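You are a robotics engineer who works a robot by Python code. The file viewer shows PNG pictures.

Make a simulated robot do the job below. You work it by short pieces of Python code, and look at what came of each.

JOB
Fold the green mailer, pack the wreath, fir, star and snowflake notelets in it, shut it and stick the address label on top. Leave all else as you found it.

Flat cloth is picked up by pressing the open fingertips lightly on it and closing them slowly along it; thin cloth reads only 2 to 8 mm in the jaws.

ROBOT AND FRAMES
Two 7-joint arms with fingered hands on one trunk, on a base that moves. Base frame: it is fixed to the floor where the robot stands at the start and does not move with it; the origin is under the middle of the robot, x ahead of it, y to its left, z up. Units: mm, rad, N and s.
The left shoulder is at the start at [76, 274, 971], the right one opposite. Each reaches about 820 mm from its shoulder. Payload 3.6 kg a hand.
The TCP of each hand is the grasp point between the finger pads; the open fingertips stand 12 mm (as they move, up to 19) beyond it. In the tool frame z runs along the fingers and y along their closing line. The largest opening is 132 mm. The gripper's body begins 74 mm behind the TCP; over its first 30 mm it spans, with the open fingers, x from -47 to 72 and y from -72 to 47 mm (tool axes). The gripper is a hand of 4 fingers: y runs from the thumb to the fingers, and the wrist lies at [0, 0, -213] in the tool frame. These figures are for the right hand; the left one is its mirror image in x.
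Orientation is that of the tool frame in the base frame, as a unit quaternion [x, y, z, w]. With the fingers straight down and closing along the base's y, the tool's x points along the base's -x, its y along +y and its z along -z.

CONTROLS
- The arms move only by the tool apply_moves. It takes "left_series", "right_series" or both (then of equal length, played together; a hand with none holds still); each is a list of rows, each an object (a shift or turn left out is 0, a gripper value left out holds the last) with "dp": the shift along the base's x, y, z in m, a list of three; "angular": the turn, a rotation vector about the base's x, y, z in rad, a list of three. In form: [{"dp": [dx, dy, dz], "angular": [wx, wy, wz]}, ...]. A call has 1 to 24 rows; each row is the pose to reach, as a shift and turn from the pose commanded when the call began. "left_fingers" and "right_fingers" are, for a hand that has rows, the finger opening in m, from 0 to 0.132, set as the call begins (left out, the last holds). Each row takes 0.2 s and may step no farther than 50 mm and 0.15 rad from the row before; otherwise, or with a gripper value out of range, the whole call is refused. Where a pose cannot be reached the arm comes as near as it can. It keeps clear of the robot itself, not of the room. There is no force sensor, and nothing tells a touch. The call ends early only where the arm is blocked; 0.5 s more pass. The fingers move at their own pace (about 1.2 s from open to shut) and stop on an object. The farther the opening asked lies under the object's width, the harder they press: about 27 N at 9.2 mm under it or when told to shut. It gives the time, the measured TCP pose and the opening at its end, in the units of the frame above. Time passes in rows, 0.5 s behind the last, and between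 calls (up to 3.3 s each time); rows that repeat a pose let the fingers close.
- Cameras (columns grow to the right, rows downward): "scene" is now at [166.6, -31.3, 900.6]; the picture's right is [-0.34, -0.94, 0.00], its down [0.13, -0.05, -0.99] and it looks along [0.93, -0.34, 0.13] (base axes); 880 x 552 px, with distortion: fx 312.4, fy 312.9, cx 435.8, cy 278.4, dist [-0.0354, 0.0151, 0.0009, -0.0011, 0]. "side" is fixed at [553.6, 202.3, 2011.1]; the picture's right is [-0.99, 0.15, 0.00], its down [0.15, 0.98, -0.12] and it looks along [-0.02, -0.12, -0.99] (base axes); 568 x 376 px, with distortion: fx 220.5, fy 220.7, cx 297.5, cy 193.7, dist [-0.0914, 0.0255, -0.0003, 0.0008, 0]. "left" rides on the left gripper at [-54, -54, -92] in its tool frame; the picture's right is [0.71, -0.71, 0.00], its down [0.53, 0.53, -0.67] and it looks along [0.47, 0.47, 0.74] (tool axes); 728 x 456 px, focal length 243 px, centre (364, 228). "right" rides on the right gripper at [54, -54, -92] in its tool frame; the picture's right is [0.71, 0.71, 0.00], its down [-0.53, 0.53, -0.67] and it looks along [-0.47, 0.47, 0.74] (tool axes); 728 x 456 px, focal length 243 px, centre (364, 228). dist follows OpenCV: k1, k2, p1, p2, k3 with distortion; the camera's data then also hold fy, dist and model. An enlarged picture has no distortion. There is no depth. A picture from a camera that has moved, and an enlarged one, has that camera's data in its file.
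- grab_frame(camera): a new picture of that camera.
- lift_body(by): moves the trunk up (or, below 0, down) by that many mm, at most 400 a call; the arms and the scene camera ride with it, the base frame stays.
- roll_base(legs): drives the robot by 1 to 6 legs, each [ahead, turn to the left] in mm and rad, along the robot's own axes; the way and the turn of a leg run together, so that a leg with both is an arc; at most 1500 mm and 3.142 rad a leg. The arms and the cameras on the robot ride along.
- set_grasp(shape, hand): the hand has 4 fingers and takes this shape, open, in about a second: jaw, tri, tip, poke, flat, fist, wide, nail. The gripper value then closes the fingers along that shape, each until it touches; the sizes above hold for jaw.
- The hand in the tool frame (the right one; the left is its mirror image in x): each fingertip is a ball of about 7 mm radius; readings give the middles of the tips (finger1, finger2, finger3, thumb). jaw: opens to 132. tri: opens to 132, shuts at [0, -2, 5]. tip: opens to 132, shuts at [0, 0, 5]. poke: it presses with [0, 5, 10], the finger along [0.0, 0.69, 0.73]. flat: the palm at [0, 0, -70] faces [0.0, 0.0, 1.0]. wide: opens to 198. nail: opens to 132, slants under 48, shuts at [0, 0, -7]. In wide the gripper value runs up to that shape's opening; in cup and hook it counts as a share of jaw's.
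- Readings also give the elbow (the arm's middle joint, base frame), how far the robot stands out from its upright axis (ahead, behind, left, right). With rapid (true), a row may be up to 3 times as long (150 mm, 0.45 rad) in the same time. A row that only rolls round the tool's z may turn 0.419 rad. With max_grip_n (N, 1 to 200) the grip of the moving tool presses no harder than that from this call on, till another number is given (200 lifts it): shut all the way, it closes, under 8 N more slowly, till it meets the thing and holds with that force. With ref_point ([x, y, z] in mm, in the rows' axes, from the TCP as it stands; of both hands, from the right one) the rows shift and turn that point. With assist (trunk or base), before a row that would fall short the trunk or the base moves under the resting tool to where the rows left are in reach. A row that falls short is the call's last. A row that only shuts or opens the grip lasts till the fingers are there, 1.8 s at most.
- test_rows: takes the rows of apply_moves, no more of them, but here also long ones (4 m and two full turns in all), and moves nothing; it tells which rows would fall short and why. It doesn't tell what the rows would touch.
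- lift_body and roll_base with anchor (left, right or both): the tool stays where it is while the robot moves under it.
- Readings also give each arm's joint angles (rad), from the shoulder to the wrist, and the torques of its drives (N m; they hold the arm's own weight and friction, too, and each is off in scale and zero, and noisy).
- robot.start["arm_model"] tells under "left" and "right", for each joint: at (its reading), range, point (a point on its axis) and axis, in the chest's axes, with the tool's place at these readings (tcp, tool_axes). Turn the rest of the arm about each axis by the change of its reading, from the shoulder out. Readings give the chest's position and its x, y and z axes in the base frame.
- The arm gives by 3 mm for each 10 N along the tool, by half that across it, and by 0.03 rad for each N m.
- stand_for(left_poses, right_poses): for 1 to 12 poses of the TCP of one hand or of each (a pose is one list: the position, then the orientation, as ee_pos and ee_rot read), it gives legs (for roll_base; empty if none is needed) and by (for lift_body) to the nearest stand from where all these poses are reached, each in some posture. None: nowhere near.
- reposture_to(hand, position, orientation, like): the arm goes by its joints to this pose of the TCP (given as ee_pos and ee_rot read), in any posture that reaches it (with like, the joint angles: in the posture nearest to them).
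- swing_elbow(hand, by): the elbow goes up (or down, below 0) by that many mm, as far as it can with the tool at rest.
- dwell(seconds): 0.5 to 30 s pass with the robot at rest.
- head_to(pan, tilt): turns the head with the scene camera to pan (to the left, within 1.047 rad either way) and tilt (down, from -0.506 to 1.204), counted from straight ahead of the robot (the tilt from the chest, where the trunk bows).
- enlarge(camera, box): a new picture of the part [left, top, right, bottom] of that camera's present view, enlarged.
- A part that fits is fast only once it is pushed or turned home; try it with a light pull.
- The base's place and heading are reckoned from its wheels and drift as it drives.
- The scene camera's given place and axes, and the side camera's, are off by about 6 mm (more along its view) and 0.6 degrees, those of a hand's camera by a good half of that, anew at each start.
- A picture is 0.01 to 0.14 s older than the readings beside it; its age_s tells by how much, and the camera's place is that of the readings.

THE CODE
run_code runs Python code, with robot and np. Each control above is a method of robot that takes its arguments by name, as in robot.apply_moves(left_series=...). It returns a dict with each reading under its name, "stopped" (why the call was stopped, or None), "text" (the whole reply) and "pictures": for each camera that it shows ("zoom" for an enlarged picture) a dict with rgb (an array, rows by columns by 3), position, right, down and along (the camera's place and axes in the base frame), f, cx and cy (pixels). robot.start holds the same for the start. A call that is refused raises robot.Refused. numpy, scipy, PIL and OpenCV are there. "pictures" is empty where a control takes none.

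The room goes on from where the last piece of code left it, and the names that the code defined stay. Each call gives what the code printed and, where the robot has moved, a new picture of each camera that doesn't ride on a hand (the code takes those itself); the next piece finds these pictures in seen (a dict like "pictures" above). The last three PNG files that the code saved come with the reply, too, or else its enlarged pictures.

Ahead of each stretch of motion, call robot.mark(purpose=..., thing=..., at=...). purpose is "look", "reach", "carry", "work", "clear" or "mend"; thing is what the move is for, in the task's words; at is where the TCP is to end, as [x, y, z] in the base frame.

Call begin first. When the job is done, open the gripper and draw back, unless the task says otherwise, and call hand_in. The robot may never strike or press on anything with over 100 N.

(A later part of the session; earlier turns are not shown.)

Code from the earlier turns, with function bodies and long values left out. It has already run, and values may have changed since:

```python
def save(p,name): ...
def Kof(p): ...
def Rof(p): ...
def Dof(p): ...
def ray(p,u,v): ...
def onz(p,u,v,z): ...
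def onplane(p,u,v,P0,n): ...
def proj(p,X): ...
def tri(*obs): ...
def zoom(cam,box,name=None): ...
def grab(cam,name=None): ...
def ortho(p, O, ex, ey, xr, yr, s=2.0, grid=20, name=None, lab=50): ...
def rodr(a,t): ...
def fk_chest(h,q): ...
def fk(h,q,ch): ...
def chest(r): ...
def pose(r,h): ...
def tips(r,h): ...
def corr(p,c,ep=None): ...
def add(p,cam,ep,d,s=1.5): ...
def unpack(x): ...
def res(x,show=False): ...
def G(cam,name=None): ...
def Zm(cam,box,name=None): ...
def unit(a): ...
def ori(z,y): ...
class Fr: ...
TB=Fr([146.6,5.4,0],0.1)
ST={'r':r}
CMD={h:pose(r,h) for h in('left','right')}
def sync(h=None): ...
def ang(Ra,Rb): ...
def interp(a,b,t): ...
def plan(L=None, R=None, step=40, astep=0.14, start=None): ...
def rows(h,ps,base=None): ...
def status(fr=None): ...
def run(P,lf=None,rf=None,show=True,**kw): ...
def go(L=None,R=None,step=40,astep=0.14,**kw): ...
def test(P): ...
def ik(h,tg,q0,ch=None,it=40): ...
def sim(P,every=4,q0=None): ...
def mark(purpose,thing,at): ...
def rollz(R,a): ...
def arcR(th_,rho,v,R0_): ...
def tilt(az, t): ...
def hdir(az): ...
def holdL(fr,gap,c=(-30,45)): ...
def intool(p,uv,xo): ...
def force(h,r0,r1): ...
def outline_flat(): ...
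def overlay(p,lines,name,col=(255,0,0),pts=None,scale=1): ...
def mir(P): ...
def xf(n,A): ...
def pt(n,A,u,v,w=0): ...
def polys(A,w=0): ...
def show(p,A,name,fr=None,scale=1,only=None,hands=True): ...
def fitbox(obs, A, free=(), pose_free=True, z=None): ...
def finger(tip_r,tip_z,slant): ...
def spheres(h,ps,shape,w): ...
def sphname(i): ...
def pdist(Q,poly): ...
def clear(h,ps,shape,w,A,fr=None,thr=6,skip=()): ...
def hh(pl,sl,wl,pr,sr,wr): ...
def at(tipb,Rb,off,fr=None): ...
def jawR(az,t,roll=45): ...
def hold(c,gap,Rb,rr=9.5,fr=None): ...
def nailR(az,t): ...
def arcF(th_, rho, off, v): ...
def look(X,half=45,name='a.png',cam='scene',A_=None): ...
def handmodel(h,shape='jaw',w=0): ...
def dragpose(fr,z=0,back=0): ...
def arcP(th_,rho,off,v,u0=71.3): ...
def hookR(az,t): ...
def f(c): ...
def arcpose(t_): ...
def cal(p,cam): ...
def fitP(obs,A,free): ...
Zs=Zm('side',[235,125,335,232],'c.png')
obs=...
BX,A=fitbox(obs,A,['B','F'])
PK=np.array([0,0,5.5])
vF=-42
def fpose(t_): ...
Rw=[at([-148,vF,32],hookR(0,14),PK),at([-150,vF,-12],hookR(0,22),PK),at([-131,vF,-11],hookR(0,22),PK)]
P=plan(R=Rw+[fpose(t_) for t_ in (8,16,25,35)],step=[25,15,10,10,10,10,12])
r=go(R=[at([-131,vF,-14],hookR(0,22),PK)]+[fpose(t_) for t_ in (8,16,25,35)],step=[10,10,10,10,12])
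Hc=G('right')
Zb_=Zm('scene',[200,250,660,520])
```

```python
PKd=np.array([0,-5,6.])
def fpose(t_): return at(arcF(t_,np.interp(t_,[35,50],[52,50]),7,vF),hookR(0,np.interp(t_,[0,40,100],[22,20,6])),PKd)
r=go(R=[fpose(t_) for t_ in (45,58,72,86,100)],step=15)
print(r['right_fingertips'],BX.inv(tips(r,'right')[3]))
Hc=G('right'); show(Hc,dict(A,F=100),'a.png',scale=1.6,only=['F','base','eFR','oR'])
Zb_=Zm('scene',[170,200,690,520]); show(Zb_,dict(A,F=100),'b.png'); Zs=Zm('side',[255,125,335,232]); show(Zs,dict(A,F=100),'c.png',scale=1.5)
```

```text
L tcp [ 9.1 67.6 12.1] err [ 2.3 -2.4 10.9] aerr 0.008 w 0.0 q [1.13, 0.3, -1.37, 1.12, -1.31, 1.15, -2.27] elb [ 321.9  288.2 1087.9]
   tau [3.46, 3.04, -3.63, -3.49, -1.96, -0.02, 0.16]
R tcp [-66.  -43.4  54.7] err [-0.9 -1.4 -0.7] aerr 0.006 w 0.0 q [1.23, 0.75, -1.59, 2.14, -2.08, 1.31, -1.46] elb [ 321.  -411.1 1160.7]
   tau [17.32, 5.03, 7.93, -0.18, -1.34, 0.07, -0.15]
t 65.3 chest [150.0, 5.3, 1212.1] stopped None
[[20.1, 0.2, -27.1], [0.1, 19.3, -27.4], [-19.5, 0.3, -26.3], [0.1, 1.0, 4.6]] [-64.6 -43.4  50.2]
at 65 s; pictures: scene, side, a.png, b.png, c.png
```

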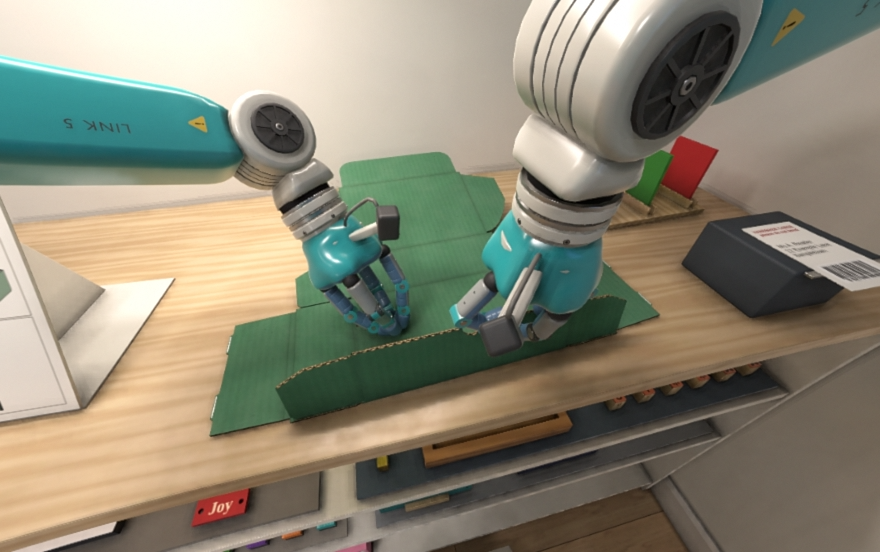

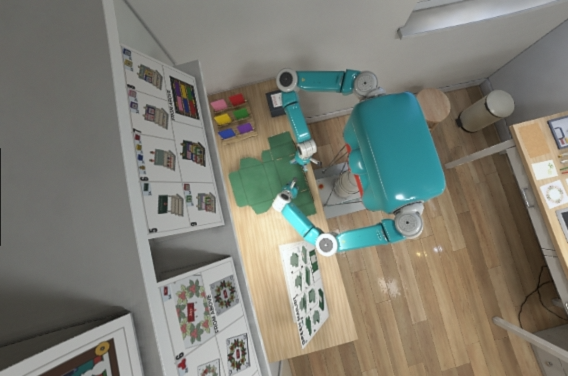

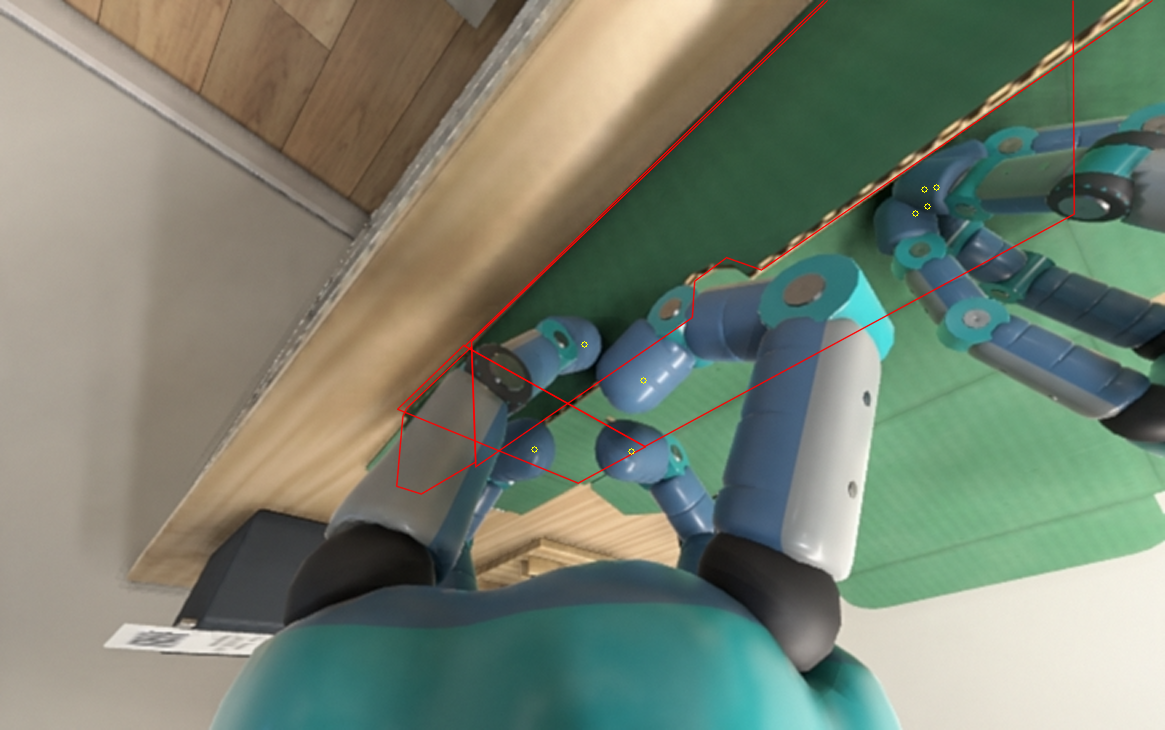

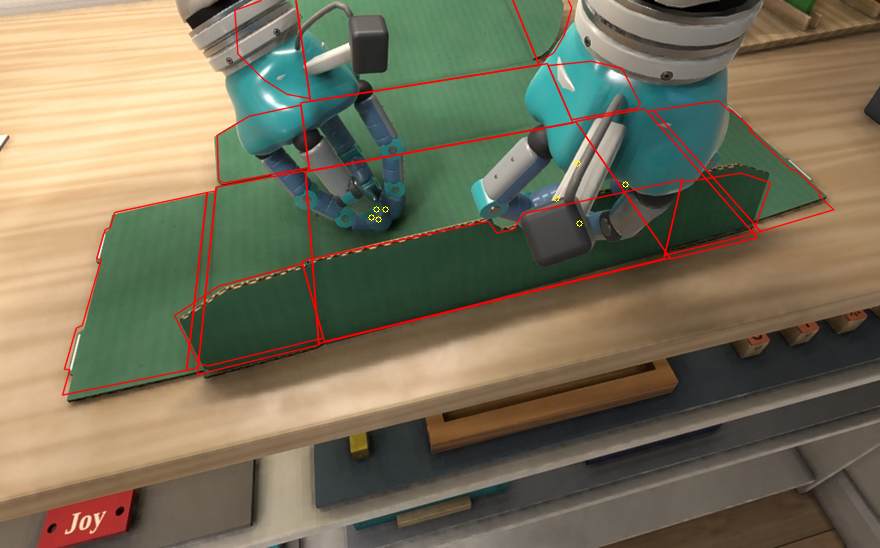

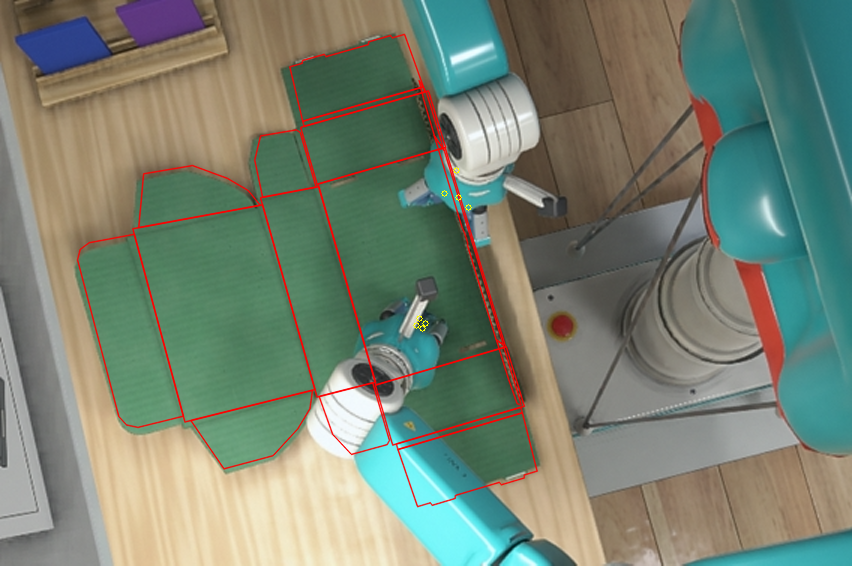

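```python
BX=Fr(BX.O+BX.R@[2.5,0,0],BX.th+np.radians(1.5))
def fpose(t_): return at(arcF(t_,51,8,vF),hookR(0,5),PK+[0,-1.5,0])
r=go(R=[fpose(t_) for t_ in (112,124,136)],step=13)
print(r['right_fingertips'],BX.inv(tips(r,'right')[3]))
Zb_=Zm('scene',[170,200,690,520]); show(Zb_,dict(A,F=135),'a.png')
r=go(R=[fpose(t_) for t_ in (118,98,80,66)],step=20)
print(r['right_fingertips'],BX.inv(tips(r,'right')[3]))
Zb_=Zm('scene',[170,200,690,520],'b.png'); Zs=Zm('side',[255,125,335,232],'c.png')
```

```text
L tcp [ 8.4 67.4 12.1] err [ 2.2 -2.5 10.9] aerr 0.007 w 0.0 q [1.13, 0.3, -1.37, 1.12, -1.31, 1.15, -2.27] elb [ 321.9  288.2 1087.9]
   tau [3.5, 2.8, -3.66, -3.59, -1.86, -0.05, 0.18]
R tcp [-39.2 -42.1  47.5] err [-0.1 -0.1  2.2] aerr 0.005 w 0.0 q [1.23, 0.74, -1.58, 2.02, -2.02, 1.26, -1.59] elb [ 323.7 -411.4 1163.7]
   tau [16.49, 4.15, 7.4, -0.34, -1.23, -0.08, -0.12]
t 66.4 chest [149.8, 5.2, 1212.1] stopped None
[[20.1, 0.2, -27.1], [0.1, 19.3, -27.4], [-19.5, 0.3, -26.3], [-0.3, 1.1, 5.4]] [-37.7 -42.4  42.2]
L tcp [ 8.4 67.3 12.1] err [ 2.2 -2.6 10.9] aerr 0.009 w 0.0 q [1.13, 0.3, -1.37, 1.12, -1.31, 1.15, -2.27] elb [ 321.9  288.2 1087.9]
   tau [3.35, 3.13, -3.63, -3.58, -2.02, -0.15, 0.21]
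R tcp [-97.4 -44.   48.8] err [ 0.9 -2.   1.4] aerr 0.005 w 0.0 q [1.19, 0.76, -1.62, 2.21, -2.13, 1.32, -1.41] elb [ 314.5 -418.4 1149.7]
   tau [13.71, 3.84, 5.62, 1.12, 0.03, 0.03, -0.15]
t 67.7 chest [150.2, 5.3, 1212.1] stopped None
[[20.1, 0.2, -27.1], [0.1, 19.3, -27.4], [-19.5, 0.3, -26.3], [-0.3, 1.1, 5.4]] [-95.9 -44.3  43.5]
at 68 s; pictures: scene, side, a.png, b.png, c.png
```

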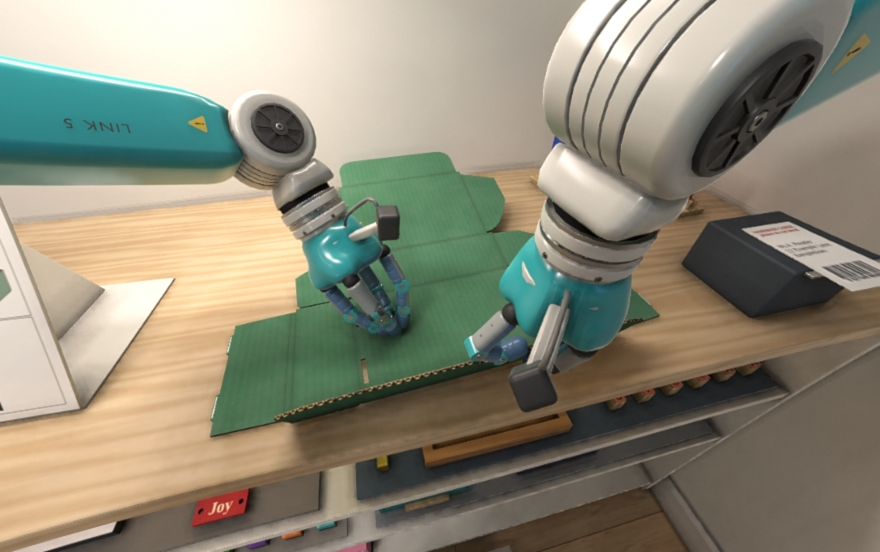

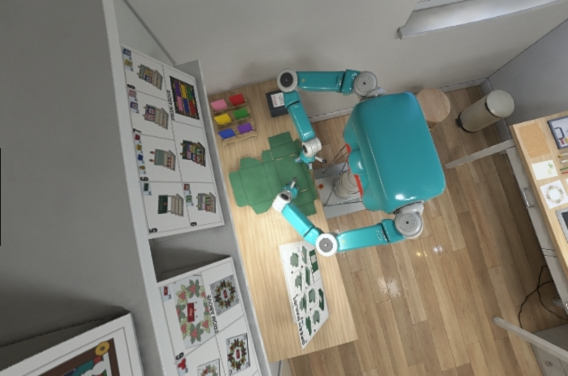

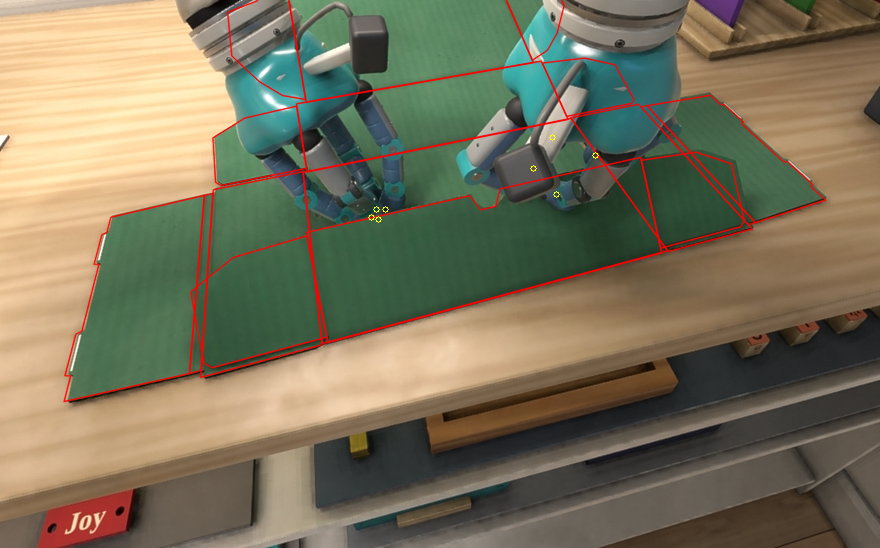

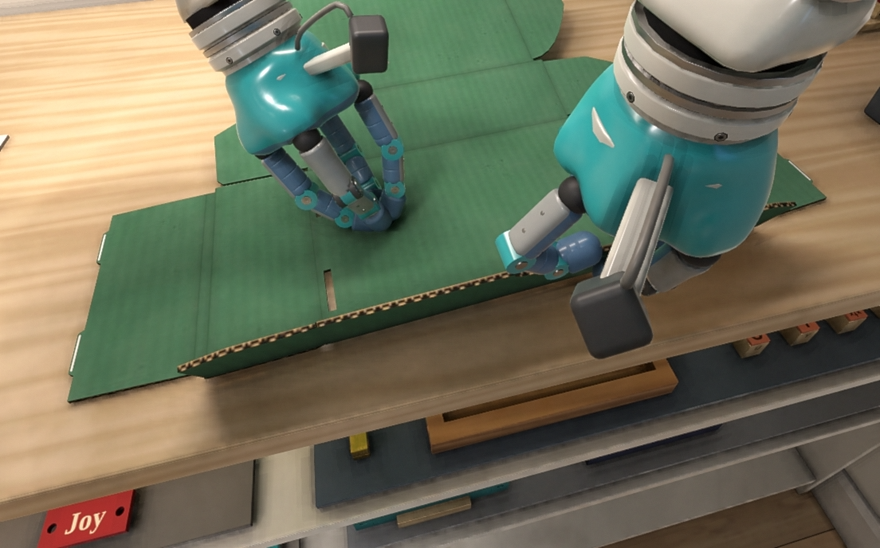

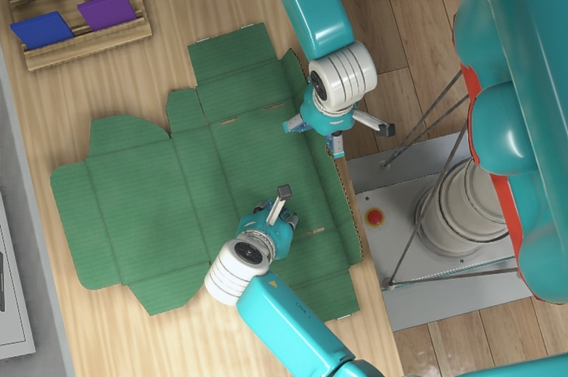

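```python
obs=[(Zb_,(68,401),'iL',(-65,247.4,0)),(Zb_,(113,216),'iL',(65,247.4,0)),(Zb_,(826,199),'iR',(-65,-247.4,0)),(Zb_,(330,290),'base',(-37.8,106.5,0)),(Zb_,(179,367),'eFL',(-117.9,176.7,0)),(Zb_,(312,320),'F',(-136,110,0)),(Zs,(188,45),'iR',(65,-247.4,0)),(Zs,(263,23),'iR',(-65,-247.4,0)),(Zs,(230,121),'base',(37.8,-106.5,0))]
BX,A=fitbox(obs,dict(A,F=70),['F'])
Hc=look(tips(r,'right')[3],110,'a.png','right'); print(clear('right',pose(r,'right'),'poke',0,A))
Hl=G('left'); show(Hl,A,'b.png',scale=1.5)
```

```text
res [-0.8 -0.  -0.3  0.4  0.9  0.1 -0.5  0.2 -1.6 -1.5  1.8  0.9 -0.8  1.1  0.7 -1.5 -1.2 -0.3] shift [-0.2 -1.6  0. ] dth 0.02 deg {'F': 69.8}
['F:th11 -3']
at 68 s; pictures: a.png, b.png
```

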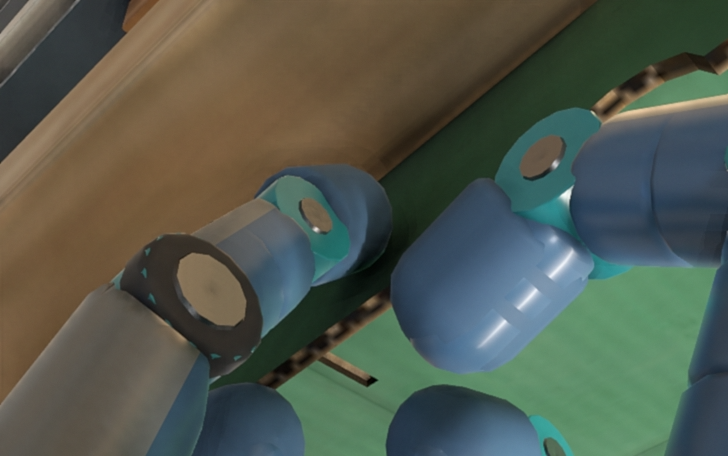

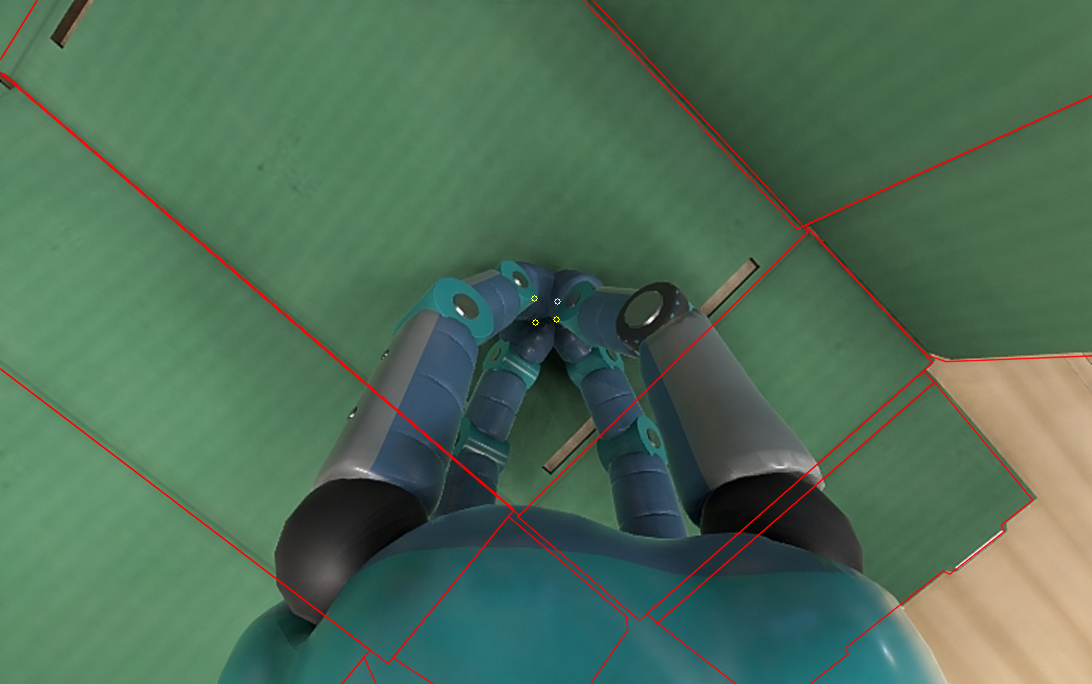

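```python
def fpose(t_,rho=54,off=9): return at(arcF(t_,rho,off,vF),hookR(0,5),PK+[0,-1.5,0])
r=go(R=[fpose(52,58),fpose(38,64)],step=16)
Zb_=Zm('scene',[170,200,690,520]); show(Zb_,dict(A,F=50),'b.png'); Hc=look(tips(r,'right')[3],110,'a.png','right'); Hl=G('left')
```

```text
L tcp [ 8.6 69.  12.1] err [ 2.2 -2.5 10.9] aerr 0.009 w 0.0 q [1.13, 0.3, -1.37, 1.12, -1.31, 1.15, -2.27] elb [ 321.9  288.2 1087.9]
   tau [3.41, 2.97, -3.54, -3.69, -2.05, -0.18, 0.2]
R tcp [-128.2  -42.8   37.1] err [-1.9 -0.8  0.7] aerr 0.003 w 0.0 q [1.15, 0.74, -1.66, 2.28, -2.21, 1.35, -1.33] elb [ 310.6 -417.7 1134.3]
   tau [13.2, 2.75, 5.05, 1.64, -0.08, 0.08, -0.09]
t 68.7 chest [150.2, 5.4, 1212.1] stopped None
at 69 s; pictures: scene, side, b.png, a.png
```

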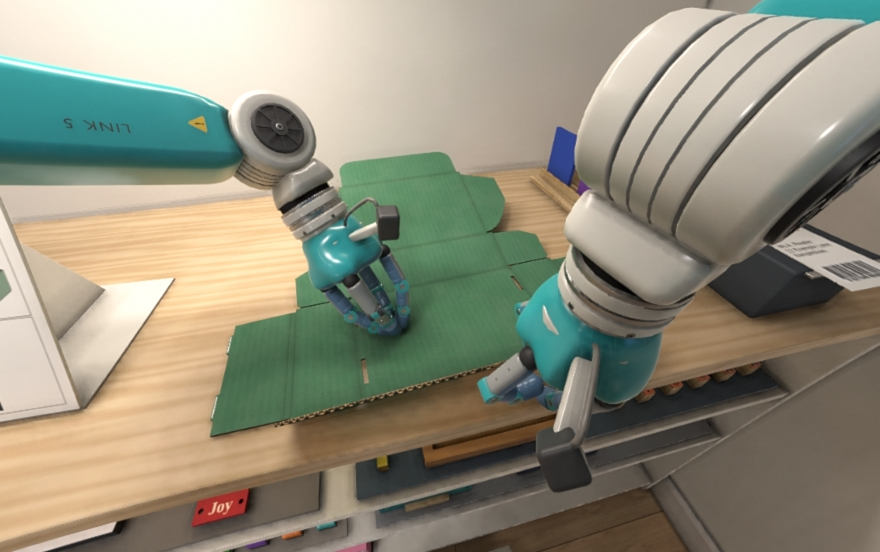

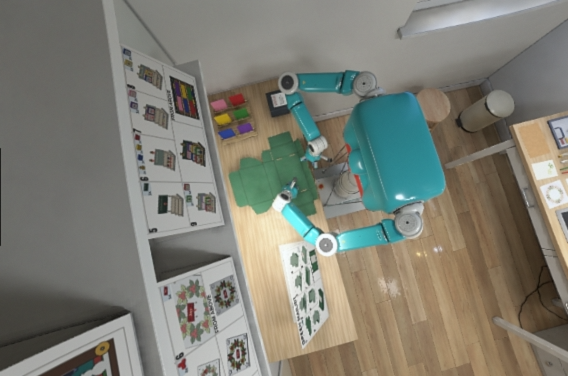

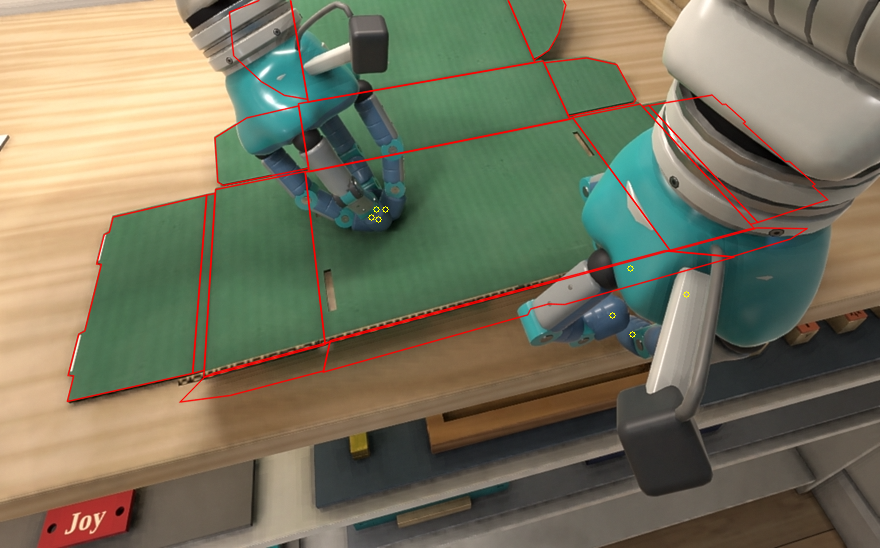

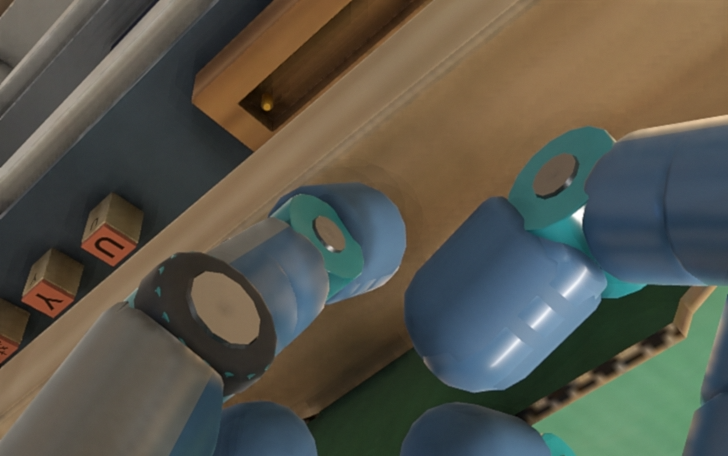

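```python
def fpose(t_,rho=52,off=8): return at(arcF(t_,rho,off,vF),hookR(0,5),PK+[0,-1.5,0])
for t_ in (140,155,165,175): print(t_,clear('left',pose(r,'left'),'jaw',0,dict(A,F=t_),skip=['table','base']),clear('right',fpose(t_),'poke',0,dict(A,F=t_)),hh(pose(r,'left'),'jaw',0,fpose(t_),'poke',0))
mark('work','green mailer front wall',fpose(172)[0])
r=go(R=[fpose(t_) for t_ in (55,75,95,115,135,150,162,172)],step=22)
r=robot.dwell(seconds=2); ST['r']=r
print(r['right_fingertips'],BX.inv(tips(r,'right')[3]))
Zb_=Zm('scene',[170,200,690,520]); show(Zb_,dict(A,F=172),'a.png'); Hc=look(tips(r,'right')[3],150,'b.png','right')
```

```text
140 [] ['F:th11 -3'] cam-f12 43
155 [] ['F:th11 -2'] cam-b 40
165 ['F:th11 2'] ['F:th11 -1'] cam-b 40
175 ['F:th11 1'] ['base:th11 4', 'F:th11 -0'] cam-b 42
L tcp [ 9.7 71.7 13. ] err [ 3.3  0.2 11.8] aerr 0.016 w 0.0 q [1.13, 0.3, -1.37, 1.11, -1.32, 1.15, -2.27] elb [ 324.   291.5 1091.2]
   tau [2.53, -0.56, -3.65, -0.46, -0.58, 0.61, 0.26]
R tcp [-27.6 -41.6  32.2] err [-7.7  0.4 12.9] aerr 0.007 w 0.0 q [1.21, 0.71, -1.59, 1.93, -2.02, 1.22, -1.66] elb [ 322.  -402.5 1153.1]
   tau [12.54, 3.6, 3.29, -5.51, -4.61, -0.95, -0.05]
t 70.8 chest [148.0, 4.8, 1212.9] stopped None
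[[20.1, 0.2, -27.1], [0.1, 19.3, -27.4], [-19.5, 0.3, -26.3], [-0.5, 4.8, 4.3]] [-14.1 -42.   32.9]
at 73 s; pictures: scene, side, a.png, b.png
```

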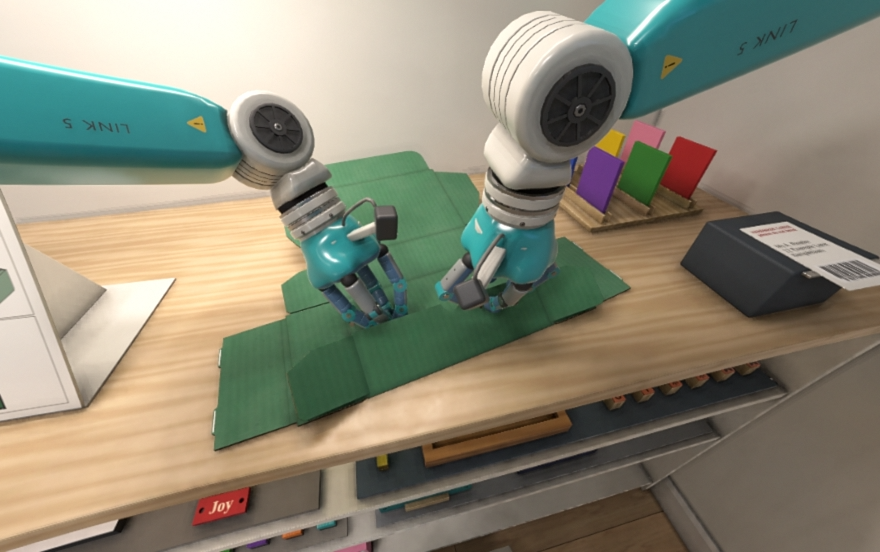

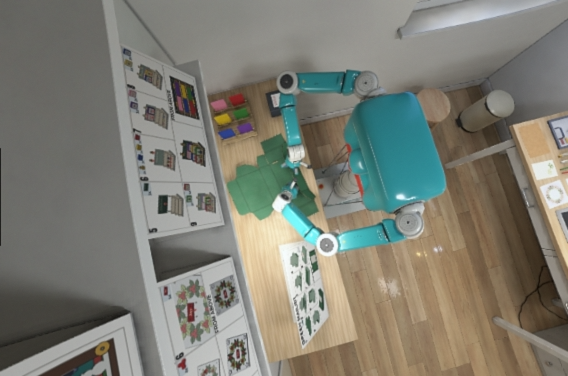

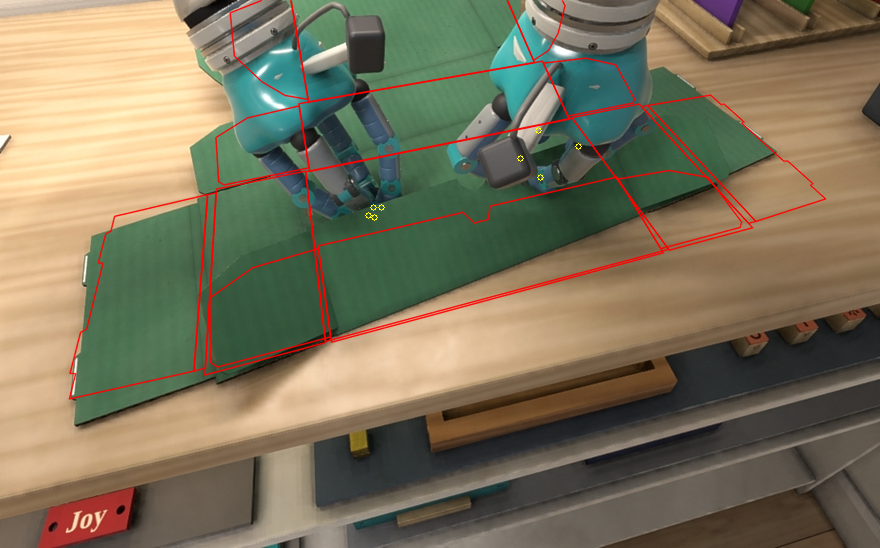

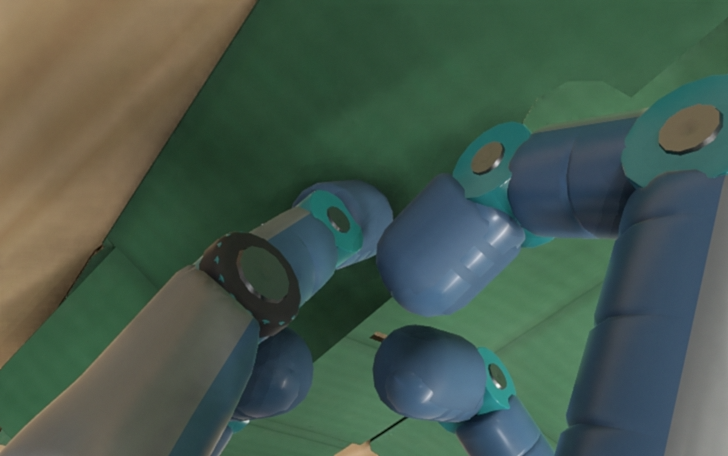

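```python
status(); Zb_=Zm('scene',[170,200,690,520],'a.png'); Zs=Zm('side',[235,125,335,232],'b.png'); Hl=G('left','c.png')
```

```text
L tcp [ 9.6 71.4 12.9] err [ 3.2 -0.1 11.7] aerr 0.013 w 0.0 q [1.13, 0.3, -1.37, 1.11, -1.32, 1.15, -2.27] elb [ 325.2  289.4 1089. ]
   tau [2.47, -0.19, -3.3, -0.74, -0.68, 0.49, 0.24]
R tcp [-19.3 -41.5  36.7] err [ 0.6  0.5 17.4] aerr 0.019 w 0.0 q [1.22, 0.72, -1.58, 1.93, -2.03, 1.22, -1.65] elb [ 323.  -405.6 1154.4]
   tau [4.25, 0.72, -3.64, -3.08, -0.89, -0.91, -0.15]
t 72.9 chest [147.2, 4.9, 1213.1] stopped None
at 73 s; pictures: a.png, b.png, c.png
```

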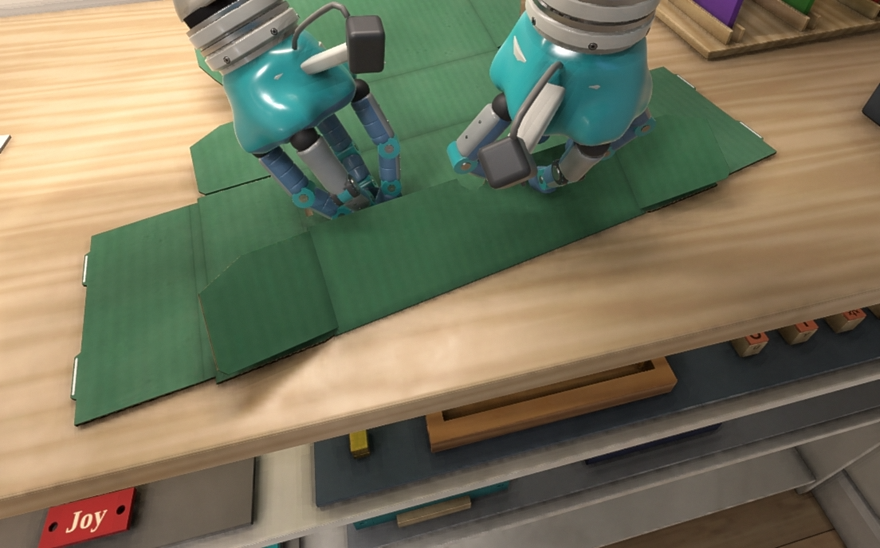

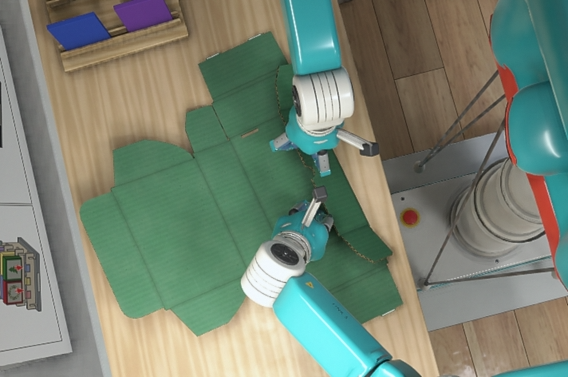

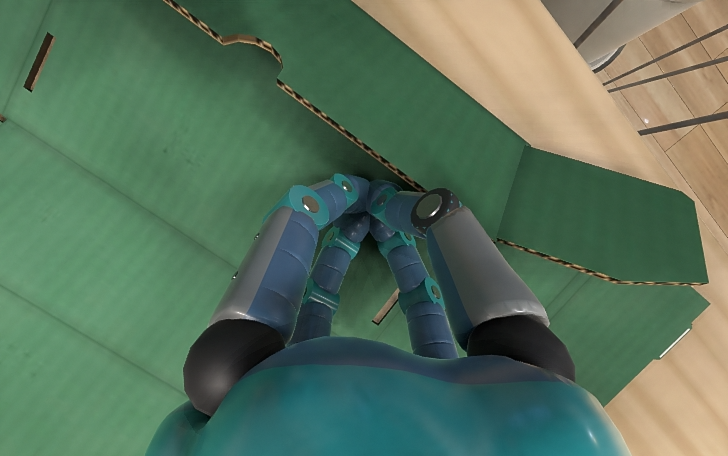

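```python
obs=[(Zb_,(75,423),'iL',(-65,247.4,0)),(Zb_,(92,237),'iL',(65,247.4,0)),(Zb_,(776,153),'iR',(-65,-247.4,0)),(Zb_,(664,68),'iR',(65,-247.4,0)),(Zb_,(308,231),'F',(-136,110,-3)),(Zb_,(458,178),'F',(-136,10,-3)),(Zb_,(199,294),'eFL',(-117.9,176.7,-3)),(Zs,(198,64),'iR',(65,-247.4,0)),(Zs,(271,32),'iR',(-65,-247.4,0)),(Hl,(39,62),'base',(37.8,-106.5,0)),(Hl,(277,80),'F',(-136,10,-1.5)),(Hl,(707,283),'eFL',(-117.9,176.7,-1.5))]
BX,A=fitbox(obs,dict(A,F=145),['F','eFL'])
tb=BX.inv(tips(ST['r'],'right')[3]); print(tb); vF=tb[1]
mark('clear','green mailer front wall',fpose(45,60)[0])
r=go(R=[fpose(135,45),fpose(115,50),fpose(95),fpose(75,54),fpose(60,57),fpose(45,63)],step=20)
Zb_=Zm('scene',[170,200,690,520],'a.png'); Zs=Zm('side',[235,125,335,232],'b.png'); Hl=G('left','c.png')
```

```text
res [-2.3  2.6 -1.3  0.9  0.3  0.5 -0.   0.7 -1.1 -1.3 -1.1  1.6 -0.6 -0.2  0.6  0.7 -0.6 -0.9 -3.9 -2.1 -4.4 -0.3  0.5  1.8] shift [16.   5.7  0. ] dth 7.51 deg {'F': 146.9, 'eFL': -24.4}
[-36.1 -43.3  32.9]
L tcp [ 2.3 65.8 12.9] err [ 3.2 -0.7 11.7] aerr 0.008 w 0.0 q [1.13, 0.3, -1.37, 1.12, -1.32, 1.15, -2.27] elb [ 326.8  290.8 1090.7]
   tau [3.26, 0.41, -3.28, -2.43, -1.36, -0.24, 0.18]
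R tcp [-119.3  -44.9   44.7] err [ 1.2 -1.6  1.7] aerr 0.004 w 0.0 q [1.2, 0.79, -1.64, 2.22, -2.14, 1.28, -1.57] elb [ 311.  -427.2 1156. ]
   tau [12.62, 4.21, 4.37, 0.87, -0.1, 0.13, -0.1]
t 75.3 chest [151.3, 4.2, 1212.2] stopped None
at 75 s; pictures: scene, side, a.png, b.png, c.png
```

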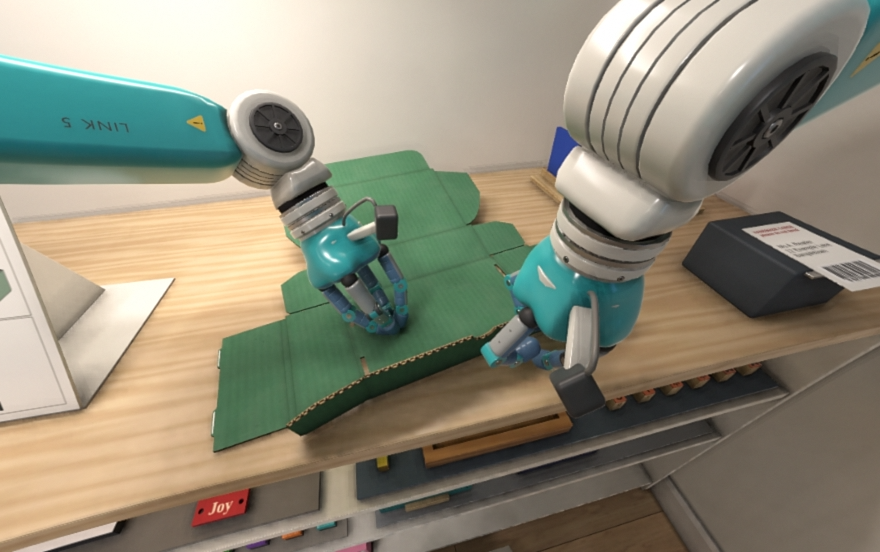

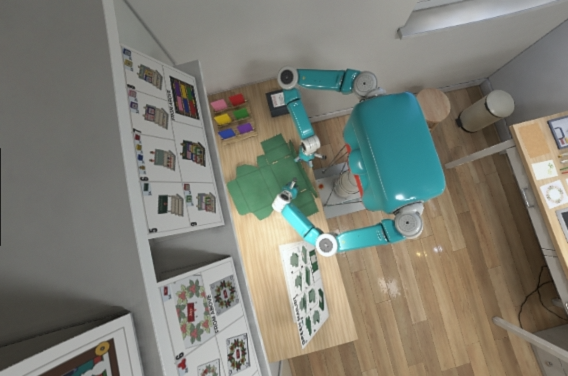

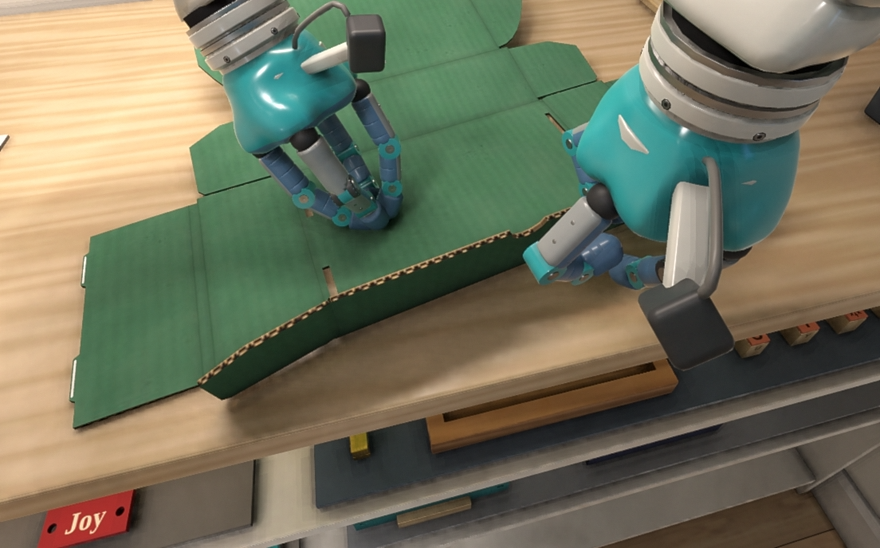

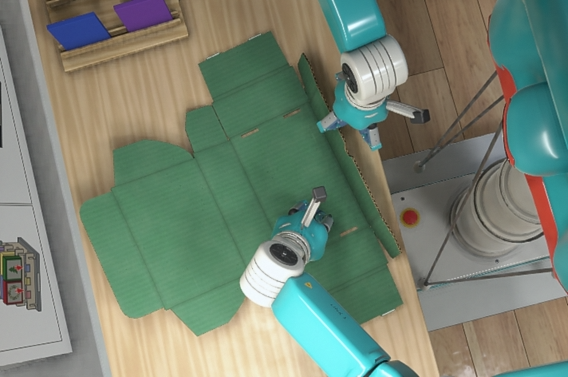

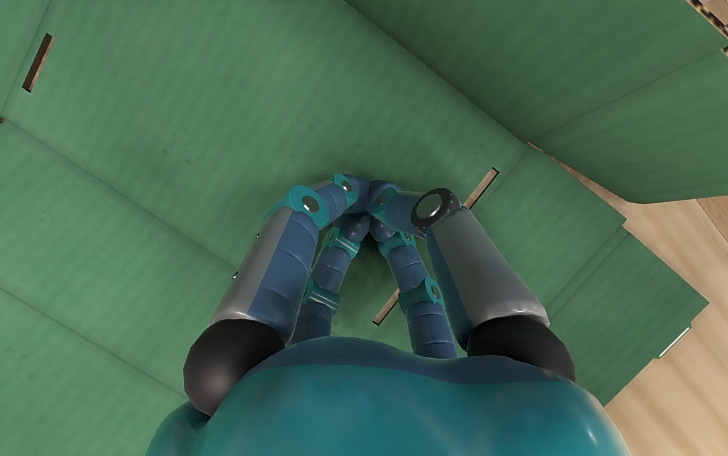

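```python
obs=[(Zb_,(73,427),'iL',(-65,247.4,0)),(Zb_,(90,237),'iL',(65,247.4,0)),(Zb_,(329,283),'base',(-37.8,106.5,0)),(Zb_,(336,297),'F',(-136,110,-1.5)),(Zb_,(510,233),'F',(-136,10,-1.5)),(Zb_,(199,382),'eFL',(-117.9,176.7,-1.5)),(Zs,(198,64),'iR',(65,-247.4,0)),(Zs,(271,32),'iR',(-65,-247.4,0)),(Zs,(304,54),'eFR',(-117.9,-176.7,-1.5)),(Hl,(38,62),'base',(37.8,-106.5,0)),(Hl,(708,302),'iL',(-65,247.4,0)),(Zs,(194,337),'dL',(248,157,0)),(Zs,(114,150),'dR',(248,-157,0)),(Zb_,(576,46),'eBR',(117.9,-176.7,0))]
BX,A=fitbox(obs,dict(A,F=75,eFL=-10),['F','eFL','eFR','B']); print(TB.inv(BX.O),np.degrees(BX.th-0.1))
show(Zb_,A,'a.png'); show(Zs,A,'b.png',scale=2)
```

```text
res [-0.5 -0.5  0.4  0.3  1.1  1.6 -5.8  1.9  1.  -1.  -1.6  0.5 -0.4  0.1 -1.6 -1.3 -0.3 -1.6 -4.4 -2.  -3.3  0.8  3.9 -1.4 -2.   1.4 -0.1  0.9] shift [ 1. -1.  0.] dth -0.06 deg {'F': 75.9, 'eFL': -8.0, 'eFR': -10.2, 'B': 15.9}
[415.5 -85.3 802.8] 11.33271612818253
at 75 s; pictures: a.png, b.png
```

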